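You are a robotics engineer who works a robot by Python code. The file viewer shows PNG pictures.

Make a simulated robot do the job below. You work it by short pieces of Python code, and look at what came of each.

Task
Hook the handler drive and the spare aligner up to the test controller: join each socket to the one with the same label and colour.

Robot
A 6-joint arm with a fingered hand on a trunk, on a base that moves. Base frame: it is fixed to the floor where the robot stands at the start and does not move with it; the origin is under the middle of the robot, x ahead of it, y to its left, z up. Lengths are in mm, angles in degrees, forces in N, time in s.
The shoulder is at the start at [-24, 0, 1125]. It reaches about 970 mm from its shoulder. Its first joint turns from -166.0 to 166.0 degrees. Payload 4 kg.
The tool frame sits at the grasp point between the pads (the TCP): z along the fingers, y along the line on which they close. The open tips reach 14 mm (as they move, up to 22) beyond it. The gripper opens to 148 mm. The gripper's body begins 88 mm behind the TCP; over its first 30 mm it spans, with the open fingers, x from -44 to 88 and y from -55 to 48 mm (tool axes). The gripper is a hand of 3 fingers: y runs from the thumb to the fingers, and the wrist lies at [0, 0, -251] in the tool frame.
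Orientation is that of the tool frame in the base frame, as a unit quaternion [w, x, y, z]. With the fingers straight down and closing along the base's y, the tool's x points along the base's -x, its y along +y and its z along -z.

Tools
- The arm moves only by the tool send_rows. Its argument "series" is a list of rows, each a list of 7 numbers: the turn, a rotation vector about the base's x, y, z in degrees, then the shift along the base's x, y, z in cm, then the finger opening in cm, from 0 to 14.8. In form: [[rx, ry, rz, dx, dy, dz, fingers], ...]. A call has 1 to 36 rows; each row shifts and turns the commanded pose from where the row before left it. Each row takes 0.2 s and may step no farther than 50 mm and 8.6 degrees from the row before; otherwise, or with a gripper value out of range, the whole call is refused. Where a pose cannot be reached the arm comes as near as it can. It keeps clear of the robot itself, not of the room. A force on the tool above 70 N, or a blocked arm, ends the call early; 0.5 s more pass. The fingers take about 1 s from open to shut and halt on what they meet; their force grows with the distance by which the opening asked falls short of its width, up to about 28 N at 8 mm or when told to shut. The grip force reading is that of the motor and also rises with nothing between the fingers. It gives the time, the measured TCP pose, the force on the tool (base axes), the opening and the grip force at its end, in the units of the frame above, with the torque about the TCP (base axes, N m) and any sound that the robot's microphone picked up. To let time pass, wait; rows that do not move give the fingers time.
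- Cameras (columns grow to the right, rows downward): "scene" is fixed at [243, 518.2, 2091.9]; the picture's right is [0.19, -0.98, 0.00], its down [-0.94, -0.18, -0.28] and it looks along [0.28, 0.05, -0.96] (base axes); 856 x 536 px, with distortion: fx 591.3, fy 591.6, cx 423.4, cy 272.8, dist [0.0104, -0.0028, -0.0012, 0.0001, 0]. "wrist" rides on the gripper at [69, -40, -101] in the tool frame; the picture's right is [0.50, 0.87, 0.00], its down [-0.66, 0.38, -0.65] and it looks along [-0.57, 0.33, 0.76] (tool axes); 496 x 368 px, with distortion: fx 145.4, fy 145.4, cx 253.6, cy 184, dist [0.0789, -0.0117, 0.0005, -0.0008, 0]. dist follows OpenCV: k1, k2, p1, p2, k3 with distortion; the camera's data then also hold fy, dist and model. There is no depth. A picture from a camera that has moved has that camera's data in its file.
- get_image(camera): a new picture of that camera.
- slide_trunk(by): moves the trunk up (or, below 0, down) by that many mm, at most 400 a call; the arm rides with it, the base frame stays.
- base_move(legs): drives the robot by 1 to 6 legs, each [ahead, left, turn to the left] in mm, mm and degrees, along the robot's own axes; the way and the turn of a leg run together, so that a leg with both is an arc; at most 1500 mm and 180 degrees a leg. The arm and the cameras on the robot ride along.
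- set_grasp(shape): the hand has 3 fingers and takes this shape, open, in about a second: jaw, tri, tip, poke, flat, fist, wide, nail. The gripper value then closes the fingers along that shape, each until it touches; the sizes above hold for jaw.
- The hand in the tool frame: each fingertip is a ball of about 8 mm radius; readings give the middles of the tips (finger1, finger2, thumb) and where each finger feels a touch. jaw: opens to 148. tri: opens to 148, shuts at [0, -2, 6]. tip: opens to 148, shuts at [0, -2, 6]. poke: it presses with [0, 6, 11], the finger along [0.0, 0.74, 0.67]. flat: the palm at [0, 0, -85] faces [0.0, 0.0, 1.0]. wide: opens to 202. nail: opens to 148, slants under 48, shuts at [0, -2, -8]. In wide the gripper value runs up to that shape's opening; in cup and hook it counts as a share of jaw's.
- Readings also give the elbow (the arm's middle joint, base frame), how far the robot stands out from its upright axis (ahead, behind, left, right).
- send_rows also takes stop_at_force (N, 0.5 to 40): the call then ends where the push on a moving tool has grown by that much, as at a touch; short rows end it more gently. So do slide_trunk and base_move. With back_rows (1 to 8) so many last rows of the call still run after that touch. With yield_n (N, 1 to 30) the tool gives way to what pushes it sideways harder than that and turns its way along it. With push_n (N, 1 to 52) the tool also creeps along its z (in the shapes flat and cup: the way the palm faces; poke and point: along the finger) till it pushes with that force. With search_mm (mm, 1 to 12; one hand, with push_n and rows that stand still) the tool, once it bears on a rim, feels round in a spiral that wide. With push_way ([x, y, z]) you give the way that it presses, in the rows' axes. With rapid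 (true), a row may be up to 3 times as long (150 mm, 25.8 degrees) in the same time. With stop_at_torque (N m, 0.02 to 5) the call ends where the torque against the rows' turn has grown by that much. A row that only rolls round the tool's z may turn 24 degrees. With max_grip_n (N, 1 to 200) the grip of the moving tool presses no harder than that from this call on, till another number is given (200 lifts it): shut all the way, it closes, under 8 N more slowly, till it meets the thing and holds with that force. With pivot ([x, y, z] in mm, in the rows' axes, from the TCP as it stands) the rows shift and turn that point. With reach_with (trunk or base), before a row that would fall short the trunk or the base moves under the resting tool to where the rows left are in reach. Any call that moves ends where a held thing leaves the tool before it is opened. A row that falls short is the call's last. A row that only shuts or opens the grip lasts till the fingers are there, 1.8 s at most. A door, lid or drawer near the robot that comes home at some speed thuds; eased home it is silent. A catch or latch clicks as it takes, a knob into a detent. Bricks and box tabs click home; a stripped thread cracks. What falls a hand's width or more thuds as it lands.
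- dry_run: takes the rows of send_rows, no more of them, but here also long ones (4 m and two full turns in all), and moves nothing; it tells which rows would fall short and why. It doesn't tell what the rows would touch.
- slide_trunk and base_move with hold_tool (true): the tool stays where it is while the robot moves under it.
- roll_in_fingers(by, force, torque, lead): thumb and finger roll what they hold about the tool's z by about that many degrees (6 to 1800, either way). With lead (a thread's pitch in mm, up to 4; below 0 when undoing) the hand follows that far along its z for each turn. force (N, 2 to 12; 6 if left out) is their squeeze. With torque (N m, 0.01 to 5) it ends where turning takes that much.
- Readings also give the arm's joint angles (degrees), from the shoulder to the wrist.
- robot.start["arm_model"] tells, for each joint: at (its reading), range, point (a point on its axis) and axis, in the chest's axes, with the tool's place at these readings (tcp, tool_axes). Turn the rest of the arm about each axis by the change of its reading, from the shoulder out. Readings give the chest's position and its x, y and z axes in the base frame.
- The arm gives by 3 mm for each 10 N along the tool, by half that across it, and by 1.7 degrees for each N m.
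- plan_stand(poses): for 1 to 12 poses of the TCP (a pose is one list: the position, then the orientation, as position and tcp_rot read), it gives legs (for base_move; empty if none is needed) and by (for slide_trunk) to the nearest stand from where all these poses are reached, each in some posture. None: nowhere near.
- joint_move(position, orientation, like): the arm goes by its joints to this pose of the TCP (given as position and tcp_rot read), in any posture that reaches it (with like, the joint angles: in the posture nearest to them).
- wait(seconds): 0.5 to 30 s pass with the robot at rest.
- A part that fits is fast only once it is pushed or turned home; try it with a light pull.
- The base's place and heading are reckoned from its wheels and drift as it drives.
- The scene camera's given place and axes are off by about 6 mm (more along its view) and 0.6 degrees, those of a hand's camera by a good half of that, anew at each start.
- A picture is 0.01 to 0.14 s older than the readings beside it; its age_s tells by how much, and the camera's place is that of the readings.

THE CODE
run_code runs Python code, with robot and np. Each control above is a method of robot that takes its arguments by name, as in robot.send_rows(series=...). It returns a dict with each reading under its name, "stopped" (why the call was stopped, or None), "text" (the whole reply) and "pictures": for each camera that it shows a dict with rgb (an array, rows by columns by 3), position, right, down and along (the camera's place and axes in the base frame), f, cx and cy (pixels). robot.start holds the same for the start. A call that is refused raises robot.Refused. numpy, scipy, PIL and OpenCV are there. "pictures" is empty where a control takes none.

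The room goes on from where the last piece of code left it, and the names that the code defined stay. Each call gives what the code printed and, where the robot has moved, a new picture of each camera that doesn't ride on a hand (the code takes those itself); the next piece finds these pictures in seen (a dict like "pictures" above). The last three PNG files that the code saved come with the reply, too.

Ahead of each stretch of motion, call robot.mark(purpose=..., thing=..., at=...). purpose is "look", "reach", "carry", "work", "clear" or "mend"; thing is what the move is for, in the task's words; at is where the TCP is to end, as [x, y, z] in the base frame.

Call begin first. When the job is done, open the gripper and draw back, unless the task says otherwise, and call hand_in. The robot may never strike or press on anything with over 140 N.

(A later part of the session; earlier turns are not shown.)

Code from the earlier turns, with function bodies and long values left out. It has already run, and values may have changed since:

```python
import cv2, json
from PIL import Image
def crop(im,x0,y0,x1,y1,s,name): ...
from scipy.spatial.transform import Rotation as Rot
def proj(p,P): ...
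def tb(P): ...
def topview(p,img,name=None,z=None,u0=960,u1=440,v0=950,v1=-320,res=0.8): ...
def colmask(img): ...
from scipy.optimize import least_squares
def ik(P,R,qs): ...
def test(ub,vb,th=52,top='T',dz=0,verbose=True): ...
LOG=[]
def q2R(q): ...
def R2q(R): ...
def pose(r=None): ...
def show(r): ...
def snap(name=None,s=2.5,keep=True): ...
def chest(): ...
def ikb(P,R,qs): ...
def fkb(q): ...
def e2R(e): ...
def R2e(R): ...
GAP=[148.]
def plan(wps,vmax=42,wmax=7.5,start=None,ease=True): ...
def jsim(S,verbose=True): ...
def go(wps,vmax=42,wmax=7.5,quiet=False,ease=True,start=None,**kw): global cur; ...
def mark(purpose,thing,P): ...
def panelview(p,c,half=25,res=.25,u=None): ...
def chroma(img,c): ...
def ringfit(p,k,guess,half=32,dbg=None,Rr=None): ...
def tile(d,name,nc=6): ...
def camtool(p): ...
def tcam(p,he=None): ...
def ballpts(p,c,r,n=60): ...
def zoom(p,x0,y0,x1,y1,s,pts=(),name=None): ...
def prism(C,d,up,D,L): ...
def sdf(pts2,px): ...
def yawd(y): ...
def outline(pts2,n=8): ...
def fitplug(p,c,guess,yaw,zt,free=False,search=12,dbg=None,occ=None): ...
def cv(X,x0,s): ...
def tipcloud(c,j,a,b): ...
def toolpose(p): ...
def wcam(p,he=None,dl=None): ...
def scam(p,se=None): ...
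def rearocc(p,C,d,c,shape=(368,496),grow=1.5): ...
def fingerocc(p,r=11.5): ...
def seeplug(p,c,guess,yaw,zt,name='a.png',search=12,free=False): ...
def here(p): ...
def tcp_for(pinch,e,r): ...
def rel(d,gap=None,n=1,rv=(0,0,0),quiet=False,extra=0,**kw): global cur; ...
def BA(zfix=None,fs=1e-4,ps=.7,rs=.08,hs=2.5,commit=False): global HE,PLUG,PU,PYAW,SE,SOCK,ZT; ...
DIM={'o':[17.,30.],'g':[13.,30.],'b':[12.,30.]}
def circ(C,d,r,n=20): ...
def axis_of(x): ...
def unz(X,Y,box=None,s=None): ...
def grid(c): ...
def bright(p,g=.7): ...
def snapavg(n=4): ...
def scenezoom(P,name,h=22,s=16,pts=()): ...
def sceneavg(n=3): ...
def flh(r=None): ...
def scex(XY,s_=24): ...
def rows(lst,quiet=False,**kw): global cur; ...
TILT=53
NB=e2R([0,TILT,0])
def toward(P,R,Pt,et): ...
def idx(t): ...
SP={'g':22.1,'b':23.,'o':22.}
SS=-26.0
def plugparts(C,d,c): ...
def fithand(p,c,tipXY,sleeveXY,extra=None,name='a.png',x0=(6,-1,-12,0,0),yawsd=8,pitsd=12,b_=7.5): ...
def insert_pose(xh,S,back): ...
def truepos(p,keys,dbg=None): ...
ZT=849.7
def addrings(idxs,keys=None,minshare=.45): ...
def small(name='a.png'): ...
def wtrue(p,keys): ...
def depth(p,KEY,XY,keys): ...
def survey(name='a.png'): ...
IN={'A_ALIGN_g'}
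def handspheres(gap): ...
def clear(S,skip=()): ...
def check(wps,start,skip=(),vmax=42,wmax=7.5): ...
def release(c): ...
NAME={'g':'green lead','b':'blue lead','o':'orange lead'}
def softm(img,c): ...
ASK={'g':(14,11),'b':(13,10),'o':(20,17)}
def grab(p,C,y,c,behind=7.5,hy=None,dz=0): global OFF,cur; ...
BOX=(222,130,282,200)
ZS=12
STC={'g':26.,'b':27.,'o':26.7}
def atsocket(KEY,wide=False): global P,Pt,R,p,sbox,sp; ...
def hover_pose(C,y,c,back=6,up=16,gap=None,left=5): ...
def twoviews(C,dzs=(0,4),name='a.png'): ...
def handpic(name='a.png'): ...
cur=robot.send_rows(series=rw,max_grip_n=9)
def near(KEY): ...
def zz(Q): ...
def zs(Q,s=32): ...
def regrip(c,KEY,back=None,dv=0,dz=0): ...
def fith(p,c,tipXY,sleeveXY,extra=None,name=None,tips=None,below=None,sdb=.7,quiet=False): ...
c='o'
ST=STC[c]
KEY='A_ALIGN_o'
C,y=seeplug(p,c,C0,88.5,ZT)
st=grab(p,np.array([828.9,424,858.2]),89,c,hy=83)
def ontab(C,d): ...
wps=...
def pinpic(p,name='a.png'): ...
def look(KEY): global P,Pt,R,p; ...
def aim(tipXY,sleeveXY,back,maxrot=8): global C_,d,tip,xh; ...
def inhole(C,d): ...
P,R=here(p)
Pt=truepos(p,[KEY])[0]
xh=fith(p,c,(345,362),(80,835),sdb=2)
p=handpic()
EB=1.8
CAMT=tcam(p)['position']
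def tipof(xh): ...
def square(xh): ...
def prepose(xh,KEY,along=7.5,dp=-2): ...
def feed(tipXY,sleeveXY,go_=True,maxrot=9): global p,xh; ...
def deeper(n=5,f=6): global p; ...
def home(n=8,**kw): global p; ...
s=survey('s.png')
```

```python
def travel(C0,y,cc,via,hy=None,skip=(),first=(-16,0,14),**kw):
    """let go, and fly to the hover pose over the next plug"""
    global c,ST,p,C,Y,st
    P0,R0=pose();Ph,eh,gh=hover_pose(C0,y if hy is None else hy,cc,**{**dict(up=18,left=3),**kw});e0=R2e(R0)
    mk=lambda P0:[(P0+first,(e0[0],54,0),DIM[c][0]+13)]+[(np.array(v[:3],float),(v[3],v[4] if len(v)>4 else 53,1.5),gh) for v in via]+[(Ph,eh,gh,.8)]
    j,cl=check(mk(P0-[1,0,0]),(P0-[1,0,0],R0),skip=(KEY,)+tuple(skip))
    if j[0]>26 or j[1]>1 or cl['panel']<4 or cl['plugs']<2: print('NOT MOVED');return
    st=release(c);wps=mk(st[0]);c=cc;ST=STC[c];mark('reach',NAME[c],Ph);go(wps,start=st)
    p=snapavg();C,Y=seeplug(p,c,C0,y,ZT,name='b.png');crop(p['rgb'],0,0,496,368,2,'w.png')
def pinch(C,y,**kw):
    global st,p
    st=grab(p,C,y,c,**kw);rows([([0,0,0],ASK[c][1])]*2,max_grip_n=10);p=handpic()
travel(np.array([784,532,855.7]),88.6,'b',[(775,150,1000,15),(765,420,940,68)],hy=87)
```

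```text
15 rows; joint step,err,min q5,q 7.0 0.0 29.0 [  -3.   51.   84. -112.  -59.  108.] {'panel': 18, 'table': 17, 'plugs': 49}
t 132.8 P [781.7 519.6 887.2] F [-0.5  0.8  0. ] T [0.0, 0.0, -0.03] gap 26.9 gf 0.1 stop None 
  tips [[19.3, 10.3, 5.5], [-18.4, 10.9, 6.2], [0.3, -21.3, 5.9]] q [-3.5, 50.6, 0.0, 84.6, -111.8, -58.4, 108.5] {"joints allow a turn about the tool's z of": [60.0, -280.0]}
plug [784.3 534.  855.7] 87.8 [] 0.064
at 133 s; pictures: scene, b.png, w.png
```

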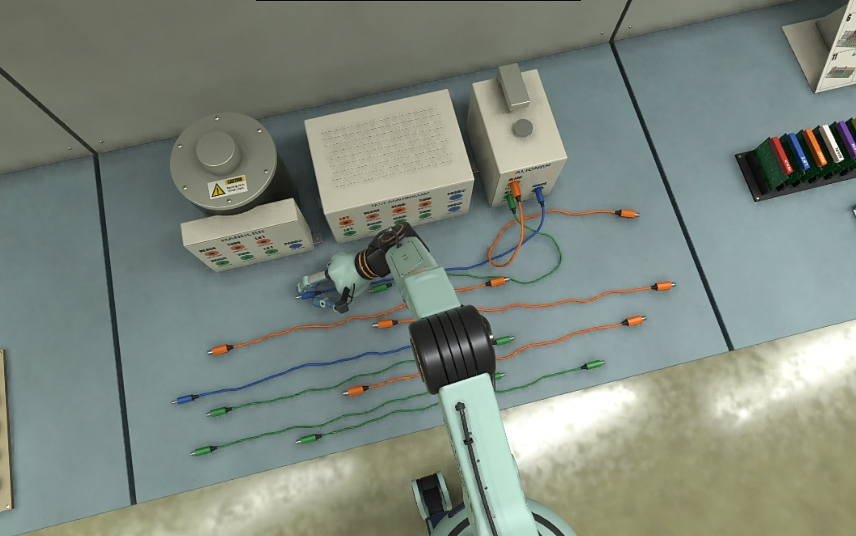

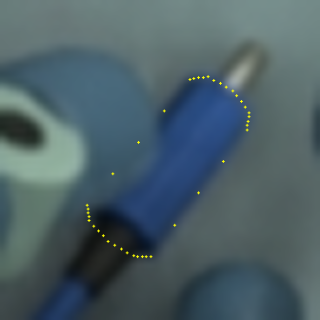

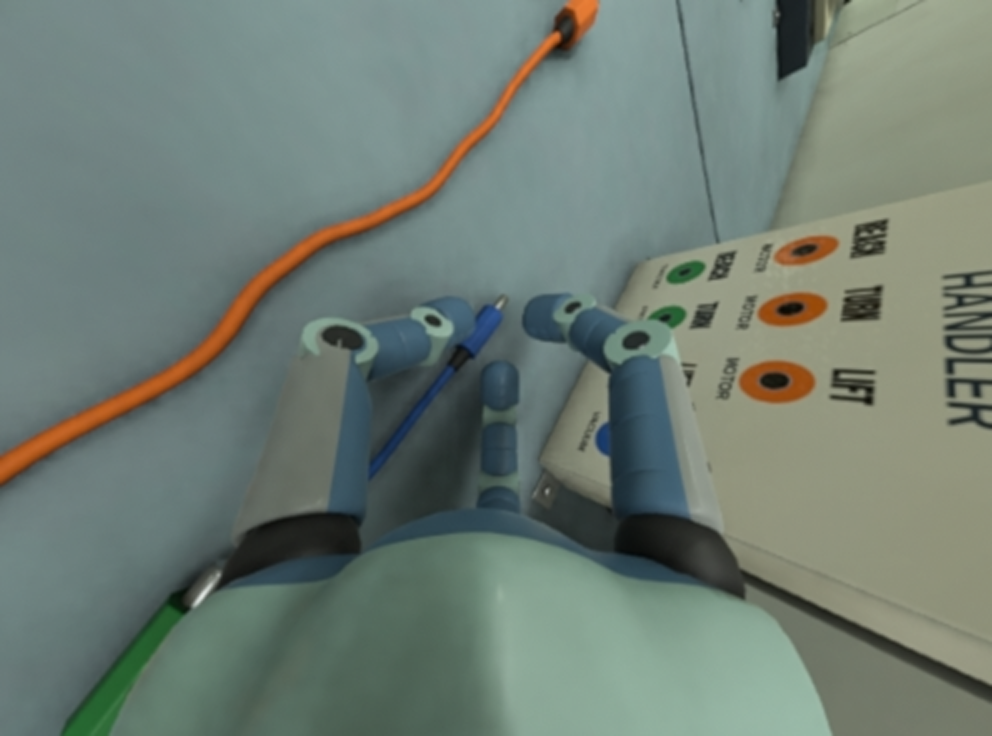

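```python
KEY='C_X_b';pinch(C,Y,behind=7)
```

```text
t 134.9 P [781.7 525.7 866.9] F [-0.7 -1.2  5.8] T [0.04, 0.06, 0.02] gap 15.2 gf 8.5 stop None 
  tips [[6.2, 2.5, 2.3], [-9.3, 8.8, 4.2], [-0.1, -13.1, 5.1]] q [-3.9, 53.6, 0.0, 82.7, -111.1, -58.5, 107.0] {'touch': [[2.7, 3.5, 9.8], [-9.7, 3.3, 4.9], [-3.8, -9.9, 7.7]], "joints allow a turn about the tool's z of": [60.0, -280.0]}
tips flh [array([5.8, 0.9, 3.9]), array([  1.2, -12.3,  -5.4]), array([ 0.1, 11.3, -8.4])] touch [array([10.3, -1.7, -2.6]), array([-0.1, -7.7, -8.3]), array([  1.2,   6.7, -11.2])]
t 135.4 P [781.9 525.7 866.9] F [-0.7 -0.   4.9] T [0.07, 0.01, -0.02] gap 15.2 gf 9.7 stop None 
  tips [[6.2, 2.5, 2.3], [-9.6, 7.5, 4.4], [-0.1, -13.1, 5.1]] q [-3.9, 53.6, 0.0, 82.7, -111.1, -58.5, 107.0] {'mean force': [-1.4, -0.26, 5.12], 'touch': [[2.9, 3.2, 9.2], [-9.5, 2.8, 4.6], [-3.0, -9.6, 5.7]], "joints allow a turn about the tool's z of": [60.0, -280.0]}
tips flh [array([5.8, 0.9, 3.9]), array([  0.8, -11.3,  -6.3]), array([ 0.1, 11.3, -8.4])] touch [array([ 9.8, -1.3, -2.3]), array([-0.4, -7.2, -8.2]), array([ 0.1,  6.8, -9.3])]
at 135 s; pictures: scene, a.png
```

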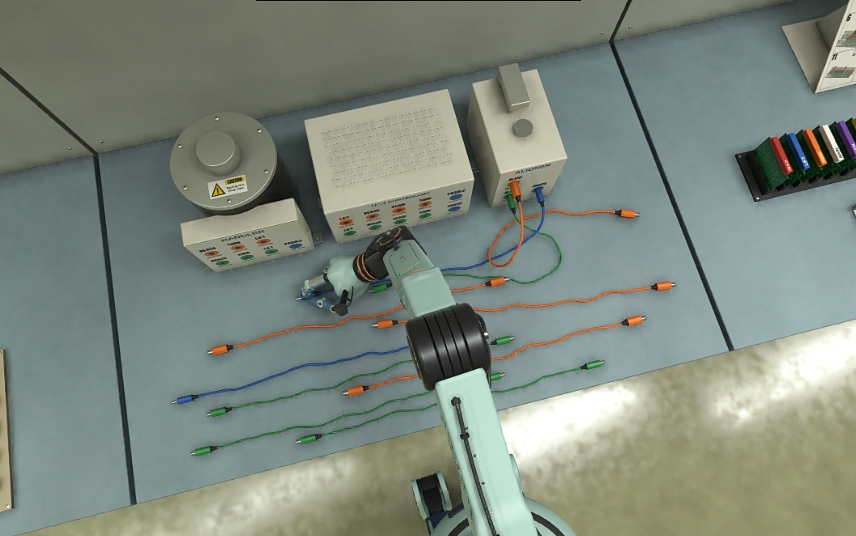

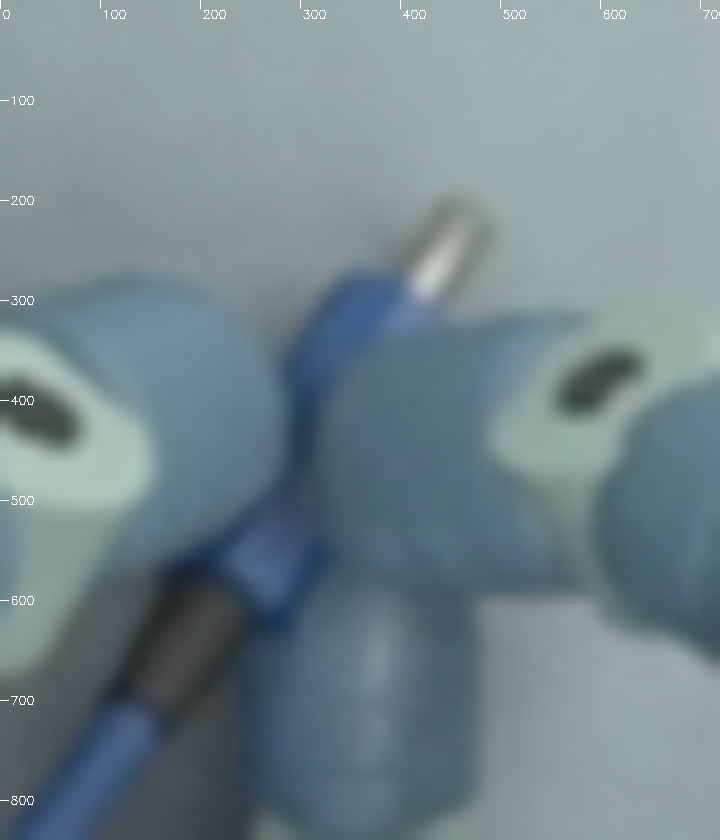

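```python
def tablefit(tipXY,sleeveXY,name='a.png'):
    global xh
    Ph,Rh=here(p)
    def ontab(C,d):
        Cw=Ph+Rh@C;dw=Rh@d;return [(Cw[2]-ZT-DIM[c][0]/2+.1)/.5,dw[2]/.015]
    fith(p,c,tipXY,sleeveXY)
    xh=fith(p,c,tipXY,sleeveXY,extra=ontab,name=name,sdb=1.5);return xh
def route(via,lift=(0,0,30),dp=-2,along=7.5,side=(-18,4,6)):
    global wps
    Pi,ei=prepose(xh,KEY,along,dp);g=GAP[0];e0=R2e(st[1])
    wps=[(st[0]+lift,e0,g)]+[(np.array(v[:3],float),(v[3],v[4] if len(v)>4 else 54,1.5),g) for v in via]+[(Pi+side,ei,g),(Pi,ei,g,.5)]
    print(Pi,ei);return check(wps,st,skip=(KEY,))
def carry(vmax=42,wmax=7.5):
    mark('carry',NAME[c],wps[-1][0]);go(wps,vmax,wmax,start=st);flh();look(KEY)
tablefit((455,237),(138,712))
route([(810,450,945,76),(818,320,955,45),(822,225,935,12)],lift=(0,-5,28),dp=-4)
```

```text
centre [  8.2  -0.1 -10.2] yaw,pitch [6.1 3.3] dSP 0.2 tip [34.   2.7 -8.6] pair-axis [-0.3  0.9  3.3] from rear 7.4 res [ 0.   0.1  0.1 -0.  -0.3  0.1  0.8  0.3  0.2]
centre [  8.4  -0.7 -11.2] yaw,pitch [ 4.  -0.1] dSP 1.7 tip [ 34.3   1.1 -11.2] pair-axis [-0.1  1.3  3.9] from rear 7.1 res [-0.6  0.5  0.4 -0.5  0.1  0.4  0.5 -0.   1.7  0.6  0.7]
[842.9 191.7 915.9] [-4.  57.1  0. ]
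16 rows; joint step,err,min q5,q 16.0 0.0 37.0 [ 10.  37. 117.  -9. -38.  65.] {'panel': 20, 'table': 9, 'plugs': 80}
at 135 s; pictures: a.png
```

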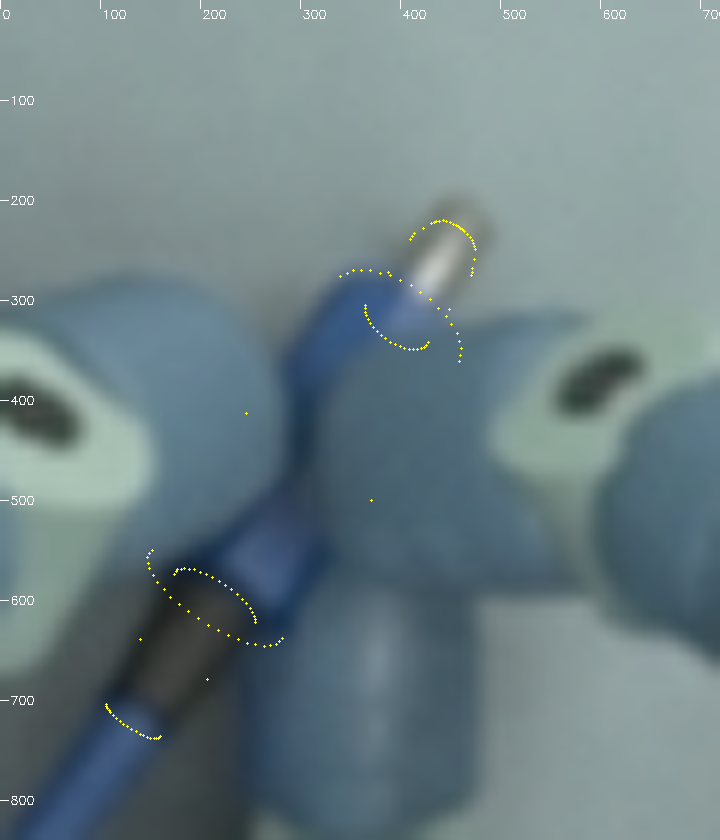

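```python
TIPADD={'o':2.4,'g':1.9,'b':1.6};EB=.4;SP.update({'b':25.6,'g':24.6,'o':23.3});AX0=np.array([-1.,-11.8])
def fith(p,c,tipXY,sleeveXY,extra=None,name=None,sdb=.8,sdl=.7,quiet=False):
    global DSP,AXP
    t=tcam(p);a=unz(*tipXY);b=unz(*sleeveXY)
    def f(x):
        C,d=axis_of(x);o=[(proj(t,C+d*(SP[c]+x[5]))[0]-a)/.35,(proj(t,C+d*SS)[0]-b)/.4]
        dn=NB@d;ax=x[:3]+dn*(.3-x[0])/dn[0]
        o.append(np.r_[(ax[1:]-AX0)/sdb,x[3]/10,x[4]/14,x[5]/sdl])
        if extra: o.append(extra(C,d))
        return np.concatenate(o)
    s=least_squares(f,np.array([10,-1,-12,0,0,0.]));x=s.x;C,d=axis_of(x);dn=NB@d;AXP=(x[:3]+dn*(.3-x[0])/dn[0])[1:];DSP=x[5]
    if not quiet: print('centre',x[:3],'yaw,pitch',x[3:5],'dSP',x[5].round(1),'nose',NB@(C+(SP[c]+x[5])*d),'axis at pinch',AXP,'from rear',(15.3-x[0]).round(1),'res',s.fun)
    if name: Image.fromarray(grid(zoom(bright(p),*BOX,ZS,np.vstack([outline(proj(t,q),2) for q in plugparts(C,d,c)])))).save(name)
    return x[:5]
def tipof(xh):
    C,d=axis_of(xh);t=C+(SP[c]+DSP+TIPADD[c])*d;r=(t-CAMT)/np.linalg.norm(t-CAMT);return t+EB*r,r,d
SP0=dict(SP)
def tablefit(tipXY,sleeveXY,name=None):
    global xh,AX0,DSP
    Ph,Rh=here(p);SP[c]=SP0[c];AX0=np.array([-.5,-10.5])
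    def ontab(C,d):
        Cw=Ph+Rh@C;dw=Rh@d;return [(Cw[2]-ZT-DIM[c][0]/2+.1)/.6,dw[2]/.015]
    xh=fith(p,c,tipXY,sleeveXY,extra=ontab,name=name,sdb=2,sdl=1.2);SP[c]+=DSP;DSP=0;AX0=AXP+[0,-.7];xh[2]-=.7;return xh
tablefit((455,237),(138,712))
j,cl=route([(810,450,945,76),(818,320,955,45),(822,225,935,12)],lift=(0,-5,28),dp=-4)
carry()
```

```text
centre [  8.1  -0.8 -11.3] yaw,pitch [ 3.6 -0.5] dSP 0.4 nose [ 34.1   0.8 -11.6] axis at pinch [ -1.3 -11.2] from rear 7.2 res [-0.1  0.1  0.  -0.1 -0.4 -0.4  0.4 -0.   0.3  0.3  0.1]
[842.  191.  915.7] [-3.6 57.6  0. ]
16 rows; joint step,err,min q5,q 16.0 0.0 37.0 [ 10.  37. 117. -10. -39.  65.] {'panel': 21, 'table': 8, 'plugs': 80}
t 136.9 P [807.6 436.8 948. ] F [-0.8  0.5  0. ] T [0.02, 0.0, 0.0] gap 10.0 gf 0.0 stop stopped in row 6: the held thing left the tool; the commanded pose is now the measured one 
  tips [[11.3, 6.0, 5.0], [-10.7, 5.5, 5.8], [-0.3, -13.1, 6.0]] q [4.6, 41.7, 0.0, 92.2, -106.5, -57.0, 108.9] {"joints allow a turn about the tool's z of": [60.0, -280.0], 'stopped in row 6': 'the held thing left the tool; the commanded pose is now the measured one'}
tips flh [array([11.7,  0.5,  7.2]), array([  0.7, -10.1,  -8.7]), array([ 0.7, 11.2, -9. ])] touch []
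true [808.6 436.7 948.3] [0. 0. 0.] [] []
at 137 s; pictures: scene, a.png
```

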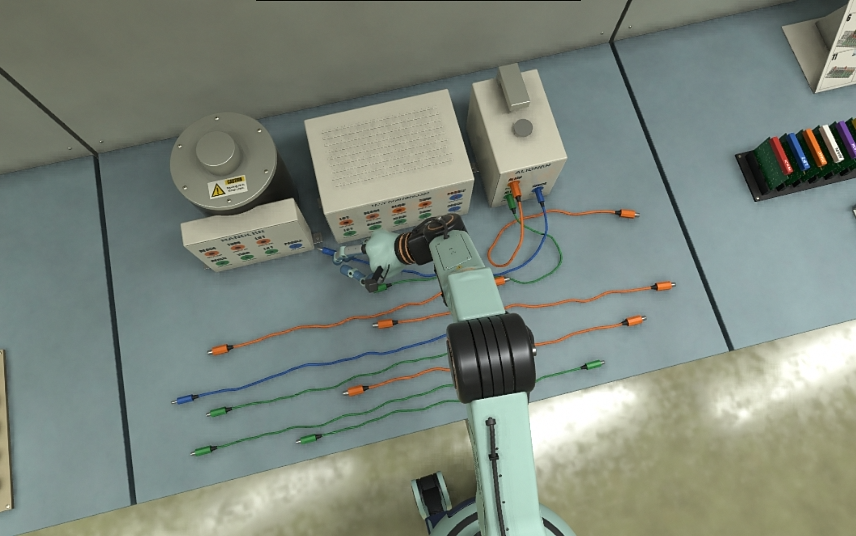

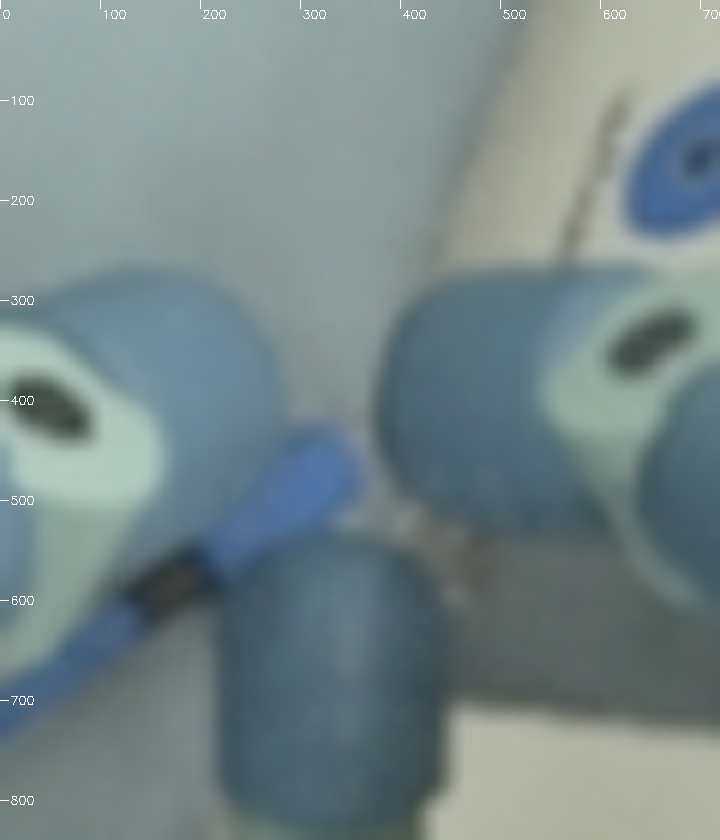

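```python
import linecache,re
s=survey('s.png')
ks=[k for k in linecache.cache if not k.startswith('/')];print(len(ks),ks[:5])
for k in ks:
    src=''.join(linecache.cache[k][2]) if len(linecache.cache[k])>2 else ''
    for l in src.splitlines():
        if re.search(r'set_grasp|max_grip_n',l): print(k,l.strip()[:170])
for i,q in enumerate(LOG):
    r=q['state']
    if r.get('touch') and any(t is not None for t in r['touch']):
        P_,R_=pose(r);tp=[NB@np.array(t) for t in r['fingertips']]
        print(i,r['time'],r['shape'],'z',(P_[2]-ZT).round(1),'tilt',R2e(R_)[1].round(),'Fz',tb(r['contact_force'])[2].round(1),'gap',r['finger_gap'],'gf',r['grasp_force'],'f1',tp[0][[0,2]],'pairz',tp[1][2].round(1),tp[2][2].round(1),'w',(tp[2][1]-tp[1][1]).round(1),'touchz',[None if t is None else float((NB@np.array(t))[2].round(1)) for t in r['touch']])
```

```text
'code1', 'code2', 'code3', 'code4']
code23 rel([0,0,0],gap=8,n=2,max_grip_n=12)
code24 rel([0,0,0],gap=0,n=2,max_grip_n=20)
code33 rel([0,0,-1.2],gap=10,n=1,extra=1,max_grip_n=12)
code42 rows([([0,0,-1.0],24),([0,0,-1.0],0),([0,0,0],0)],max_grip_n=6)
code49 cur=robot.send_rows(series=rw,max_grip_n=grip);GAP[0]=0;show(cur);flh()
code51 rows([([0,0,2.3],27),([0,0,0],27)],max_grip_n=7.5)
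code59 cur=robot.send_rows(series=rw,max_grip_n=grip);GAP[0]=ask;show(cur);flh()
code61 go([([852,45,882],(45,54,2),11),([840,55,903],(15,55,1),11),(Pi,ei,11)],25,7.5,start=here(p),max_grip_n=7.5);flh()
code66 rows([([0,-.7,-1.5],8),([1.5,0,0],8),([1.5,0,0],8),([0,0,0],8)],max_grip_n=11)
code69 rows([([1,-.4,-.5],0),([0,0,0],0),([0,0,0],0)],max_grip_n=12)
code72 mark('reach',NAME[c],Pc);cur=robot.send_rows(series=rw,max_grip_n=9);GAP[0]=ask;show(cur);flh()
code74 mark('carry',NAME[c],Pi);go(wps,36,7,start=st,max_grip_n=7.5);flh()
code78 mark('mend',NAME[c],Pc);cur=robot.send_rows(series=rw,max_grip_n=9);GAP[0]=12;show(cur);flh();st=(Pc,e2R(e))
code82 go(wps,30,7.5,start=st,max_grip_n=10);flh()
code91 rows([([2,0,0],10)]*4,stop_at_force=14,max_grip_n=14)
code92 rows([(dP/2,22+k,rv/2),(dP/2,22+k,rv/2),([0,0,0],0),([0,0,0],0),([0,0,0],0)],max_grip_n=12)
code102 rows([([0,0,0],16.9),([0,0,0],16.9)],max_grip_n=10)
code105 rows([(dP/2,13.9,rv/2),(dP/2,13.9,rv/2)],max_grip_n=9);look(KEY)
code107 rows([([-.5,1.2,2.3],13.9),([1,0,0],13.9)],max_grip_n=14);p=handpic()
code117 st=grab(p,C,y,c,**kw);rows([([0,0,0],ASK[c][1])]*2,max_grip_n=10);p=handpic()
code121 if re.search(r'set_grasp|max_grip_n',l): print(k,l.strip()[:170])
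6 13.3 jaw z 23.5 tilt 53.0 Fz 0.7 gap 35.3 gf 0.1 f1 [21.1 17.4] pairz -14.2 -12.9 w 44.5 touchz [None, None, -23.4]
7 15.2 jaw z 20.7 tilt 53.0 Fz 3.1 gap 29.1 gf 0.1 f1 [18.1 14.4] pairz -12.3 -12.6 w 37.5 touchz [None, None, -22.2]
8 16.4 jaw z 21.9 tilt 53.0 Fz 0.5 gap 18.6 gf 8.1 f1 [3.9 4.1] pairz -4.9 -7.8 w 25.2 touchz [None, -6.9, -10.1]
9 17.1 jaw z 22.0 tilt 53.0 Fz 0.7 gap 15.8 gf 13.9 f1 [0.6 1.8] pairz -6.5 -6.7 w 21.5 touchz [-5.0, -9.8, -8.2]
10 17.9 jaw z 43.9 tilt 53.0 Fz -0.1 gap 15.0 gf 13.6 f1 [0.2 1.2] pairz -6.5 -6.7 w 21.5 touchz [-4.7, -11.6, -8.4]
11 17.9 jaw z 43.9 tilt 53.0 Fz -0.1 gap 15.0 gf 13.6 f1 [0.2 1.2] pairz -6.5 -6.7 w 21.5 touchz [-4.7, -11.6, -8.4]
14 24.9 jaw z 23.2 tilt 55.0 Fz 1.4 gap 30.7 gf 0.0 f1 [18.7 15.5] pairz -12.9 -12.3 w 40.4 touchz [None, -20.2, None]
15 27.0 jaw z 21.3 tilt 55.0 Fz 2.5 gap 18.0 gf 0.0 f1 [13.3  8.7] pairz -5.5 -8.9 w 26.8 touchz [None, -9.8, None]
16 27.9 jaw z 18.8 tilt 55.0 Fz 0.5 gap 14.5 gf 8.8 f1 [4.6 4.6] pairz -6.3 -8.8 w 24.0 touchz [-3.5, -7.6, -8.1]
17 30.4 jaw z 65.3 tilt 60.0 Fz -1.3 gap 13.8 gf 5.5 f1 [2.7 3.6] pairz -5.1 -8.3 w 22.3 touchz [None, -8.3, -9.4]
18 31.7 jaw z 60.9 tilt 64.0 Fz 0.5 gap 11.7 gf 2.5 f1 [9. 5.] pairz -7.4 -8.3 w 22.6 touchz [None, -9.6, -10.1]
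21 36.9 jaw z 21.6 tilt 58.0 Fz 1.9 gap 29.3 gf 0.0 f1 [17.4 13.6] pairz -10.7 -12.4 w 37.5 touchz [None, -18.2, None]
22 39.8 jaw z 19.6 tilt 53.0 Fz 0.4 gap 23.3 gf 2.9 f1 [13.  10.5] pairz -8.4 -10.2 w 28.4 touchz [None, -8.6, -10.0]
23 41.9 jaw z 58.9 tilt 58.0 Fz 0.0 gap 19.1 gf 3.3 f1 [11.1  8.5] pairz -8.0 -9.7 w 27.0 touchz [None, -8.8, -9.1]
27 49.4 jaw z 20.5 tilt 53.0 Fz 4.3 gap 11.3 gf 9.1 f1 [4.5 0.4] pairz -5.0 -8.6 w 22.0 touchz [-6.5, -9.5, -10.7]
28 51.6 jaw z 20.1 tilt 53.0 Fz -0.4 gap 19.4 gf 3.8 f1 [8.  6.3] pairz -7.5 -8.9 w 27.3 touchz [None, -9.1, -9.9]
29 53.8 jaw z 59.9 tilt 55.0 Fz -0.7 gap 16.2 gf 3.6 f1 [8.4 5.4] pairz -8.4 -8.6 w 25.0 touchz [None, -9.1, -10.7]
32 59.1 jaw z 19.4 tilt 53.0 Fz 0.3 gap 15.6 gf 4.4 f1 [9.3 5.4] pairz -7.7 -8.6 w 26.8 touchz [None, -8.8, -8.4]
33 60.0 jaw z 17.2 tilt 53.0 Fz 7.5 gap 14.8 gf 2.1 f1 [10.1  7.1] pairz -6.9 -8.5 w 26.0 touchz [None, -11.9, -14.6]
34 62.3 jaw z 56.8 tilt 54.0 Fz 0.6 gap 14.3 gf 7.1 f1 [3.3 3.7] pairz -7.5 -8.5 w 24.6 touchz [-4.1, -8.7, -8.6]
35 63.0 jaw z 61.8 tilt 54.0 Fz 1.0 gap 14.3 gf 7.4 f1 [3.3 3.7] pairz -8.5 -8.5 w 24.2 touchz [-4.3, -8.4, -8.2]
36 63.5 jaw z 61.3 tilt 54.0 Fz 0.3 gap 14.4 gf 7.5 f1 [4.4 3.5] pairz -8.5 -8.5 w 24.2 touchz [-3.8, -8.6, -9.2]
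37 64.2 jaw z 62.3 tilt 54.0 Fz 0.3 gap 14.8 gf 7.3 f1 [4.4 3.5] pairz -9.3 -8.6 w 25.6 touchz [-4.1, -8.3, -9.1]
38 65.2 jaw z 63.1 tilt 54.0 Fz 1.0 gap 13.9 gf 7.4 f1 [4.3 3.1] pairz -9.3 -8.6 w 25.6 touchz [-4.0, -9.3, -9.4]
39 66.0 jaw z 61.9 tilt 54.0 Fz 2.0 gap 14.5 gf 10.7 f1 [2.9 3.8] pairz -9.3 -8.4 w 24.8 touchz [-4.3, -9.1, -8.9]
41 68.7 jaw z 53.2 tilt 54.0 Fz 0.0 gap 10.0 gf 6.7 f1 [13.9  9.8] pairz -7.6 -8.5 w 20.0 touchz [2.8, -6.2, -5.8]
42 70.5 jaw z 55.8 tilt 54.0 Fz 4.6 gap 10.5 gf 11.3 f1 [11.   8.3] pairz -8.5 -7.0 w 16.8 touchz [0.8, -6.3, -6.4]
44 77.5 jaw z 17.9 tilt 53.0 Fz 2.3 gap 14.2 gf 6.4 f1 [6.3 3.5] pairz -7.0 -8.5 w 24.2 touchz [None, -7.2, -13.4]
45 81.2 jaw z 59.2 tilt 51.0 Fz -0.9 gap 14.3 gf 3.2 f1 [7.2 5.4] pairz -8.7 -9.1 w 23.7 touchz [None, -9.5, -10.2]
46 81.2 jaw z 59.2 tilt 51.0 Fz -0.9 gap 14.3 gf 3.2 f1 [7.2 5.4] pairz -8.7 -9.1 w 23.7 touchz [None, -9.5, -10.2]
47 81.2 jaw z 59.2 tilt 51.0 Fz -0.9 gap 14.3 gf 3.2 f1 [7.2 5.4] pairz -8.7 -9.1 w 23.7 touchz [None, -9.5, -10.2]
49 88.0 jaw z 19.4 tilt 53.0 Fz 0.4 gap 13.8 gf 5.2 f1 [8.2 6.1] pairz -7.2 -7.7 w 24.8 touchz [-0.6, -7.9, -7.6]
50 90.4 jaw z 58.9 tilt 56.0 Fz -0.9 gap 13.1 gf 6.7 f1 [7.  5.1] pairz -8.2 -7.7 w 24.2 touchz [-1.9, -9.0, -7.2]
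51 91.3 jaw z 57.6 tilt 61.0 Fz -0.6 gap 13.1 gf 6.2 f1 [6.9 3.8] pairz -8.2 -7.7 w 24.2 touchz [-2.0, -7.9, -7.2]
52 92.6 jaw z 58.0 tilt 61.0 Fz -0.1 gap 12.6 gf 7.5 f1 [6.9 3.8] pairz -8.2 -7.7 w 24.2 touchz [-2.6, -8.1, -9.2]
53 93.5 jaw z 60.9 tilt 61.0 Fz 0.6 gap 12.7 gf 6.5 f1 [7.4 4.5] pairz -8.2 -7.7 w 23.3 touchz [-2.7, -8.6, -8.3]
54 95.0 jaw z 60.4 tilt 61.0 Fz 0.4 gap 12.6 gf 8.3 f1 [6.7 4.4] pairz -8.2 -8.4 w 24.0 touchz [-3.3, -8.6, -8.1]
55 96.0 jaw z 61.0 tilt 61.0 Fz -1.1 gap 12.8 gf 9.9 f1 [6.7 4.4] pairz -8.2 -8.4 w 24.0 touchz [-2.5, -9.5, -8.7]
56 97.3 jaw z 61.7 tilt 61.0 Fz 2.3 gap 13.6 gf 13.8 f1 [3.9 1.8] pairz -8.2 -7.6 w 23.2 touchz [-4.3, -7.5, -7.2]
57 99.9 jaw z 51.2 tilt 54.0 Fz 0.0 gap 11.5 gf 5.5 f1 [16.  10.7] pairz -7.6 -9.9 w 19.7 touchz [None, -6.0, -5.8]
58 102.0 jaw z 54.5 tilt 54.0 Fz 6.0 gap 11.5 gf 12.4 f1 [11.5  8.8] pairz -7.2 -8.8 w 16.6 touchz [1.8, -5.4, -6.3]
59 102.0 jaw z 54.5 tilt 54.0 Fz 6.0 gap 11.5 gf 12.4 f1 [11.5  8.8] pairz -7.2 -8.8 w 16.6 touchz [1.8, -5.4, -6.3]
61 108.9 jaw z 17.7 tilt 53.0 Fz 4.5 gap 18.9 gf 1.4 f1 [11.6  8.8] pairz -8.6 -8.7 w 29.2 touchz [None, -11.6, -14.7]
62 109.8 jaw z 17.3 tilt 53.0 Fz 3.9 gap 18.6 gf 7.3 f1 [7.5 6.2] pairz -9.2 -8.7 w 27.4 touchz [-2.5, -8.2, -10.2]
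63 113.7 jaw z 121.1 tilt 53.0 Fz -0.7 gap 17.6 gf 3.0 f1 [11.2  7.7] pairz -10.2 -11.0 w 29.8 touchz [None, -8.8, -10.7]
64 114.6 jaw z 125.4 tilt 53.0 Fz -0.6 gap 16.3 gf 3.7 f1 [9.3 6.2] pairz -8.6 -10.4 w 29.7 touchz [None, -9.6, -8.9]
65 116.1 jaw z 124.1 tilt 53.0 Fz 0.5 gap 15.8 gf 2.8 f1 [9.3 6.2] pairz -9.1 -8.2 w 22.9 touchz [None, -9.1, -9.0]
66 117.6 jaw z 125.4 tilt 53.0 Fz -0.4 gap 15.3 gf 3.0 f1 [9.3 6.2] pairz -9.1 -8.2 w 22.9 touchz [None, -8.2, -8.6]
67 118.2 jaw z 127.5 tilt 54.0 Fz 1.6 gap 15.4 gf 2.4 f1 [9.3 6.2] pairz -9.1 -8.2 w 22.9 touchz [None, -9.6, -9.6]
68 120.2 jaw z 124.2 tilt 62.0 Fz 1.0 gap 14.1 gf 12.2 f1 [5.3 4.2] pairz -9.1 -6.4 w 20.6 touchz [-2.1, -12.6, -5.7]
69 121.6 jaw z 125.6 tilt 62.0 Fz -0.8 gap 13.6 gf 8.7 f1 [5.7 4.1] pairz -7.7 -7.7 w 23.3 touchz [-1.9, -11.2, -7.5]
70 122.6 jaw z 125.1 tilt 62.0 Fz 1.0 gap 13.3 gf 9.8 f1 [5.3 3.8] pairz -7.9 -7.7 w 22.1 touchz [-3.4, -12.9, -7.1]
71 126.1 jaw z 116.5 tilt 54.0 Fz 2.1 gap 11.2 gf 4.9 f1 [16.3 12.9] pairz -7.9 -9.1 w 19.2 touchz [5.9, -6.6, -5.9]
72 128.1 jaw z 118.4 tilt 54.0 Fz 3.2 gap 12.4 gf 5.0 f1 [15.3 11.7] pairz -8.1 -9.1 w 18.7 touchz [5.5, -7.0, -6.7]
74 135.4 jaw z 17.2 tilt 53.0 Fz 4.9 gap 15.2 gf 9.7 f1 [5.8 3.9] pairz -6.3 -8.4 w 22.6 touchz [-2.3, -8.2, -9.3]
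at 137 s; pictures: s.png
```

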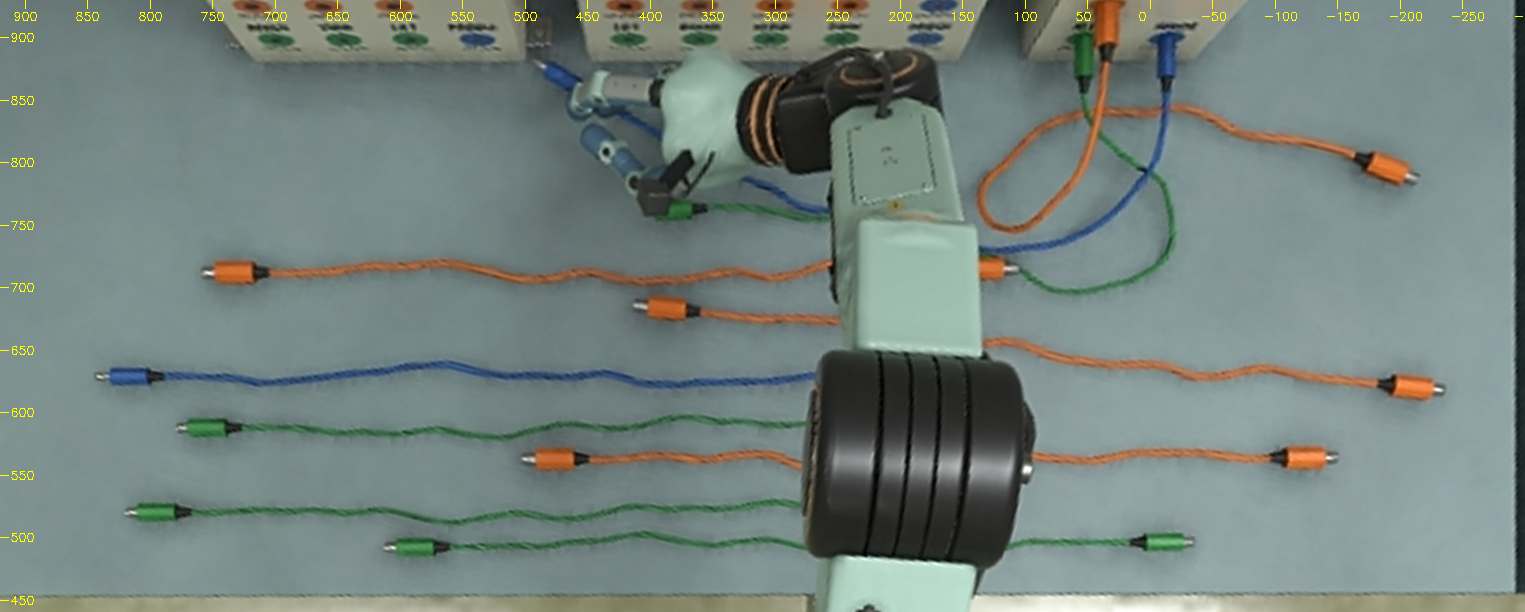

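```python
for i in (6,7,14,15,21,27,33,44,61,62,74):
    r=LOG[i]['state'];P_,R_=pose(r);e=R2e(R_);Ry=Rot.from_euler('Z',-e[0],degrees=True).as_matrix()@R_
    print(i,'e',e,'Fz',tb(r['contact_force'])[2].round(1),'gap',r['finger_gap'])
    for j in (1,2):
        tp=np.array(r['fingertips'][j]);t=r['touch'][j]
        print('   ',['f1','f2','th'][j],'ball height',((P_+R_@tp)[2]-ZT).round(1),None if t is None else ('touch-ball',Ry@(np.array(t)-tp),'touch height',((P_+R_@np.array(t))[2]-ZT).round(1)))
print(robot.start['text'][:3000])
Image.fromarray(grid(zoom(bright(p,.7),150,125,345,260,7))).save('a.png')
```

```text
6 e [-88.9  53.    0.1] Fz 0.7 gap 35.3
    f2 ball height 9.3 None
    th ball height 10.7 ('touch-ball', array([  4.7,  -0.5, -10.5]), 'touch height', np.float64(0.1))
7 e [-88.8  53.    0.2] Fz 3.1 gap 29.1
    f2 ball height 8.4 None
    th ball height 8.3 ('touch-ball', array([ 3.4,  0. , -9.6]), 'touch height', np.float64(-1.4))
14 e [52.  54.8  2.9] Fz 1.4 gap 30.7
    f2 ball height 9.2 ('touch-ball', array([-0.1, -2.3, -7.4]), 'touch height', np.float64(1.8))
    th ball height 12.0 None
15 e [55.2 55.2  1.7] Fz 2.5 gap 18.0
    f2 ball height 15.5 ('touch-ball', array([-3.1,  4.1, -4.3]), 'touch height', np.float64(11.2))
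    th ball height 12.8 None
21 e [47.8 57.8  2.9] Fz 1.9 gap 29.3
    f2 ball height 9.9 ('touch-ball', array([-15.1, -14.2,  -9.5]), 'touch height', np.float64(0.4))
    th ball height 10.2 None
27 e [49.1 53.3  2.5] Fz 4.3 gap 11.3
    f2 ball height 15.1 ('touch-ball', array([ 1.9,  3.9, -4.4]), 'touch height', np.float64(10.7))
    th ball height 12.4 ('touch-ball', array([ 0.6, -4.9, -2.3]), 'touch height', np.float64(10.2))
33 e [46.9 53.5  2.3] Fz 7.5 gap 14.8
    f2 ball height 9.7 ('touch-ball', array([-0.8,  2.2, -4.9]), 'touch height', np.float64(4.8))
    th ball height 9.2 ('touch-ball', array([ 3. , -2.4, -6.2]), 'touch height', np.float64(3.1))
44 e [-85.8  53.    2.5] Fz 2.3 gap 14.2
    f2 ball height 10.3 ('touch-ball', array([0.7, 6.9, 0.2]), 'touch height', np.float64(10.5))
    th ball height 10.0 ('touch-ball', array([ 1.8, -3.8, -5.1]), 'touch height', np.float64(4.9))
61 e [83.  53.2  2.7] Fz 4.5 gap 18.9
    f2 ball height 8.4 ('touch-ball', array([ 1.5,  4. , -2.8]), 'touch height', np.float64(5.6))
    th ball height 9.7 ('touch-ball', array([ 3.5, -2.1, -6.2]), 'touch height', np.float64(3.5))
62 e [83.  53.3  2.8] Fz 3.9 gap 18.6
    f2 ball height 7.4 ('touch-ball', array([-0.1,  5.5,  1.3]), 'touch height', np.float64(8.7))
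    th ball height 9.3 ('touch-ball', array([ 1.7, -4.8, -1.8]), 'touch height', np.float64(7.5))
74 e [87.9 53.5  2.8] Fz 4.9 gap 15.2
    f2 ball height 10.4 ('touch-ball', array([-1.2,  4.2, -1.7]), 'touch height', np.float64(8.7))
    th ball height 9.4 ('touch-ball', array([ 0. , -4.4, -1.2]), 'touch height', np.float64(8.2))
time: 0.0
position: [320.8, 126.8, 1271.5]
tcp_rot: [0.001, 0.0, 1.0, 0.0]
contact_force: [0.3, -0.5, 0.8]
torque: [0.01, -0.02, 0.0]
finger_gap: 148.0
grasp_force: 0.0
shape: jaw
fingertips: [[70.8, 41.2, 5.2], [-71.6, 41.1, 6.1], [-0.1, -82.6, 6.2]]
joint angles: [-23.6, -9.6, 0.0, 95.5, -3.0, 87.2, -66.4]
elbow: [3.4, -8.5, 1502.9]
trunk travel left (down, up): [-275.0, 42.0]
robot x, y, heading: [-4.3, 1.9, -0.1]
stands out: [404.0, 278.0, 394.0, 260.0]
chest position: [-53.0, 0.0, 1129.9]
chest axes: [[0.9912, 0.0, -0.1322], [0.0, 1.0, 0.0], [0.1322, 0.0, 0.9912]]
at 137 s; pictures: a.png
```

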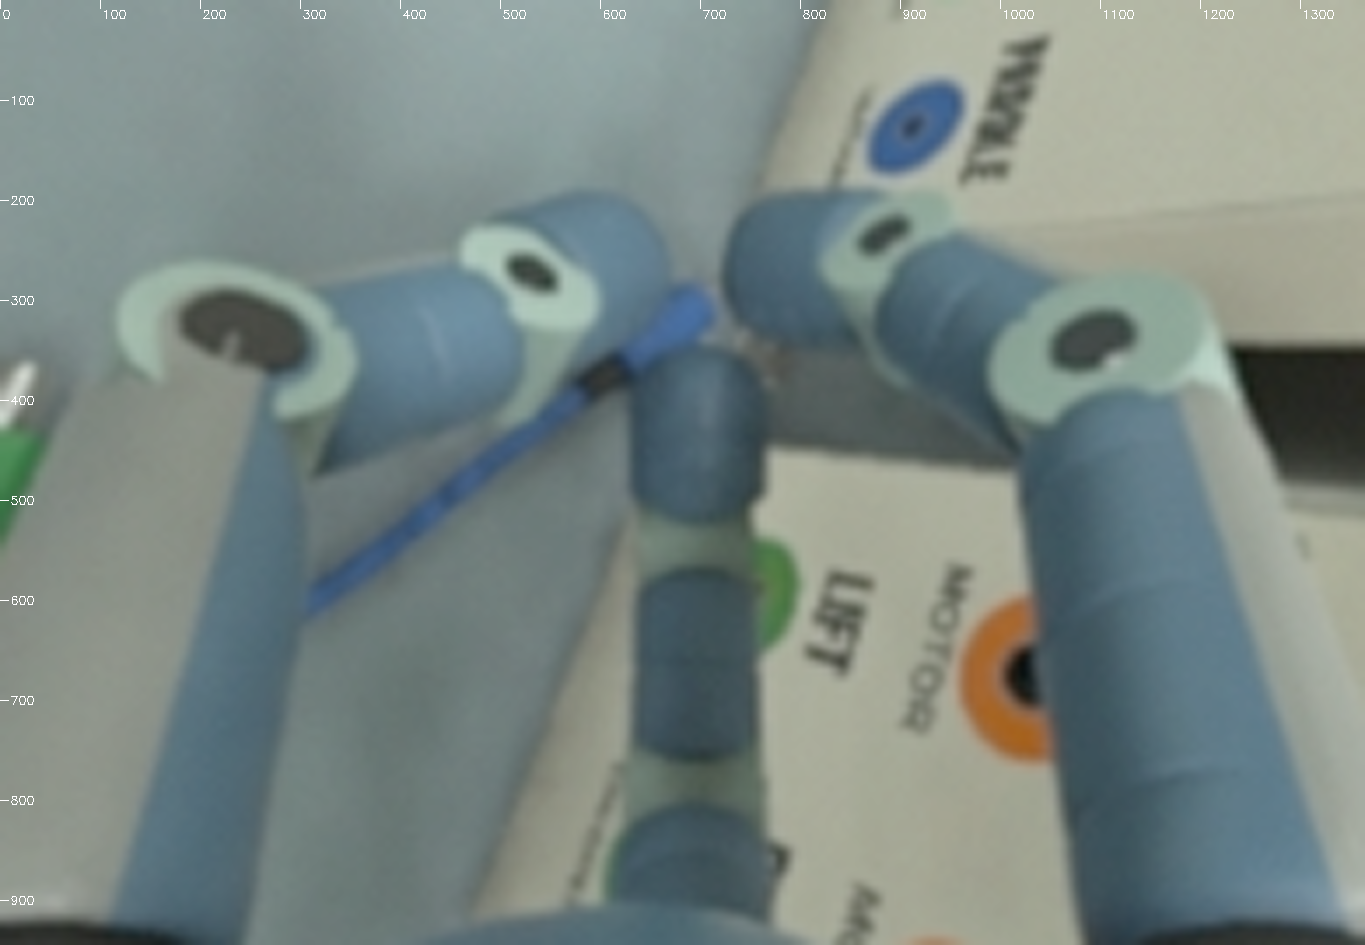

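```python
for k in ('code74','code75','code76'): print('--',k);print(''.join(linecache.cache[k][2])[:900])
def sheet(ids,name,s=6):
    im=[zoom(bright(LOG[i],.65),*BOX,s) for i in ids]
    for i,a in zip(ids,im): cv2.putText(a,str(i),(5,20),0,.7,(255,255,0),2)
    Image.fromarray(grid(np.hstack(im))).save(name)
sheet([44,45,46,47],'a.png');sheet([33,34,35,36],'b.png');sheet([49,50,51,74],'w.png')
```

```text
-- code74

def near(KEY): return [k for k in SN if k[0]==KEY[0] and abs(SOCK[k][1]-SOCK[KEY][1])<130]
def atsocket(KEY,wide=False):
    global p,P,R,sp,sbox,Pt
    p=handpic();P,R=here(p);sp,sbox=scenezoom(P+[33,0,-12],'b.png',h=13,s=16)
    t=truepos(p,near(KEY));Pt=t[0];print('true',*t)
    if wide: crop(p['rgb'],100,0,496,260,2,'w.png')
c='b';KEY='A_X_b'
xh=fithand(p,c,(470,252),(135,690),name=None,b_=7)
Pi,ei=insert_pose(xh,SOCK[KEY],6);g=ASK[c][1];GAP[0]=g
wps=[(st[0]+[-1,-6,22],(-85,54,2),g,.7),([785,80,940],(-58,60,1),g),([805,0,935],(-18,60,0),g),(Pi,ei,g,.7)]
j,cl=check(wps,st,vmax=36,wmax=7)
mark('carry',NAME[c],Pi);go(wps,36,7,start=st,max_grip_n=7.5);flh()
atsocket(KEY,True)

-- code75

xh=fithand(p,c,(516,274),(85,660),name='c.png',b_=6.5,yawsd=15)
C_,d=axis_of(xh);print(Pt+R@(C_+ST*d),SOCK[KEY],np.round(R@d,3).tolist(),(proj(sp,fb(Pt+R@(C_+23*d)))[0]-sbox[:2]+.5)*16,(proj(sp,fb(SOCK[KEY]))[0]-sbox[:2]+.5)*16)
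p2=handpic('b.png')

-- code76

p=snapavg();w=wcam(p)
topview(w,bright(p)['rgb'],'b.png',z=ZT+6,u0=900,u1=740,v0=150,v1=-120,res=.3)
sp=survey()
at 137 s; pictures: a.png, b.png, w.png
```

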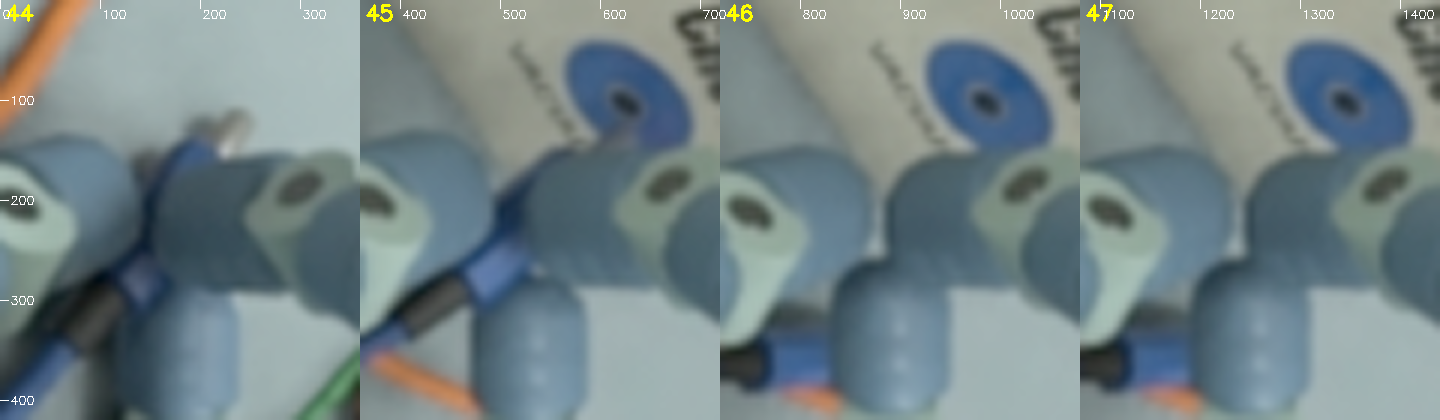

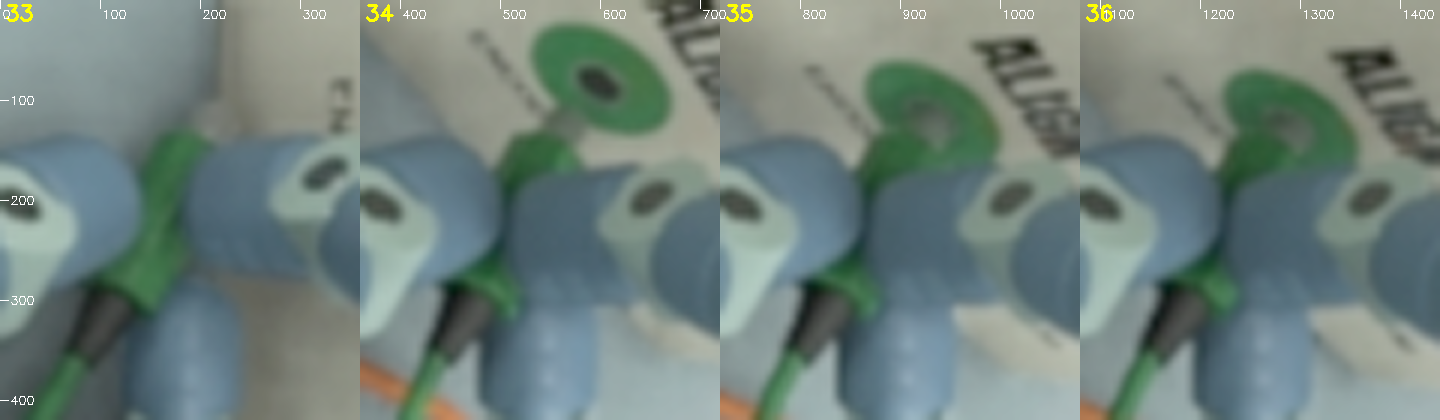

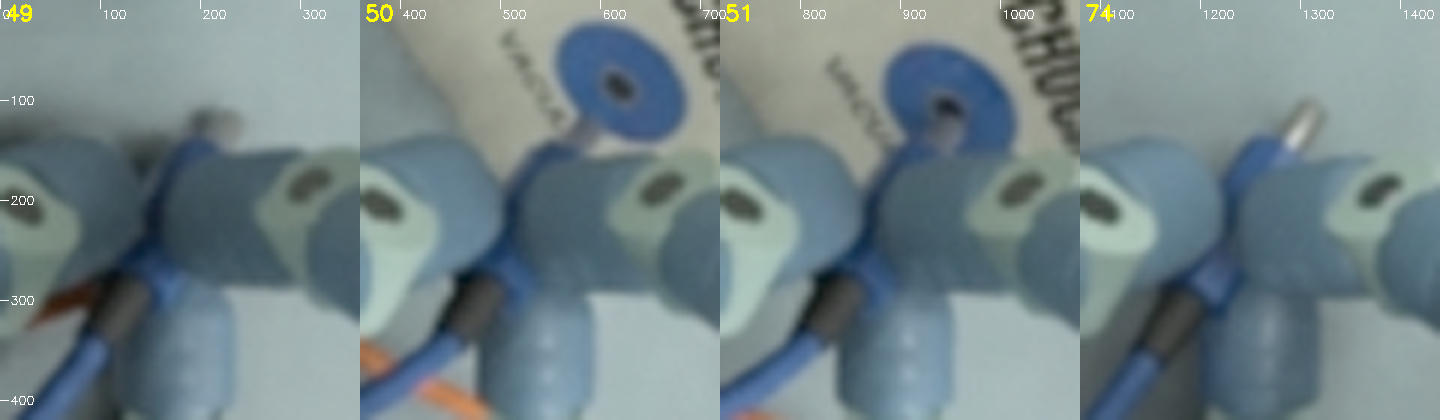

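```python
p=snapavg();w=wcam(p)
topview(w,bright(p)['rgb'],'b.png',z=ZT+6,u0=920,u1=740,v0=560,v1=320,res=.25)
print(fitplug(s,'b',(868,470),55,ZT))
C,Y=seeplug(p,'b',(868,470),55,ZT,name='a.png',search=6)
for hy in (55,50,45,40,35,30):
    out=[]
    for g in (27,22,13):
        e=(hy,52,4);pin=np.array([C[0],C[1],ZT+8.4])-yawd(Y)*9;T=tcp_for(pin,e,g/2+7.3);cs,r_=handspheres(g);W=T+cs@e2R(e).T
        lo=np.array([883.3,-45,0]);hi=np.array([1200,452,1035]);dv=np.maximum(np.maximum(lo-W,W-hi),0);dd=np.linalg.norm(dv,axis=1)-r_;out.append((round(dd.min(),1),int(dd.argmin())))
    print(hy,out)
```

```text
(array([869. , 471. , 855.7]), np.float64(60.504112134638795), array([], dtype=float64), np.float64(0.19400134378330175))
plug [869.8 472.9 855.7] 53.4 [] 0.067
55 [(np.float64(-8.5), 7), (np.float64(-6.7), 7), (np.float64(-3.5), 7)]
50 [(np.float64(-5.9), 7), (np.float64(-4.2), 7), (np.float64(-1.2), 7)]
45 [(np.float64(-3.1), 7), (np.float64(-1.6), 7), (np.float64(1.2), 7)]
40 [(np.float64(-1.5), 6), (np.float64(-0.0), 6), (np.float64(3.2), 6)]
35 [(np.float64(-0.2), 6), (np.float64(1.0), 6), (np.float64(3.8), 6)]
30 [(np.float64(1.1), 6), (np.float64(2.2), 6), (np.float64(4.5), 6)]
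at 137 s; pictures: b.png, a.png
```

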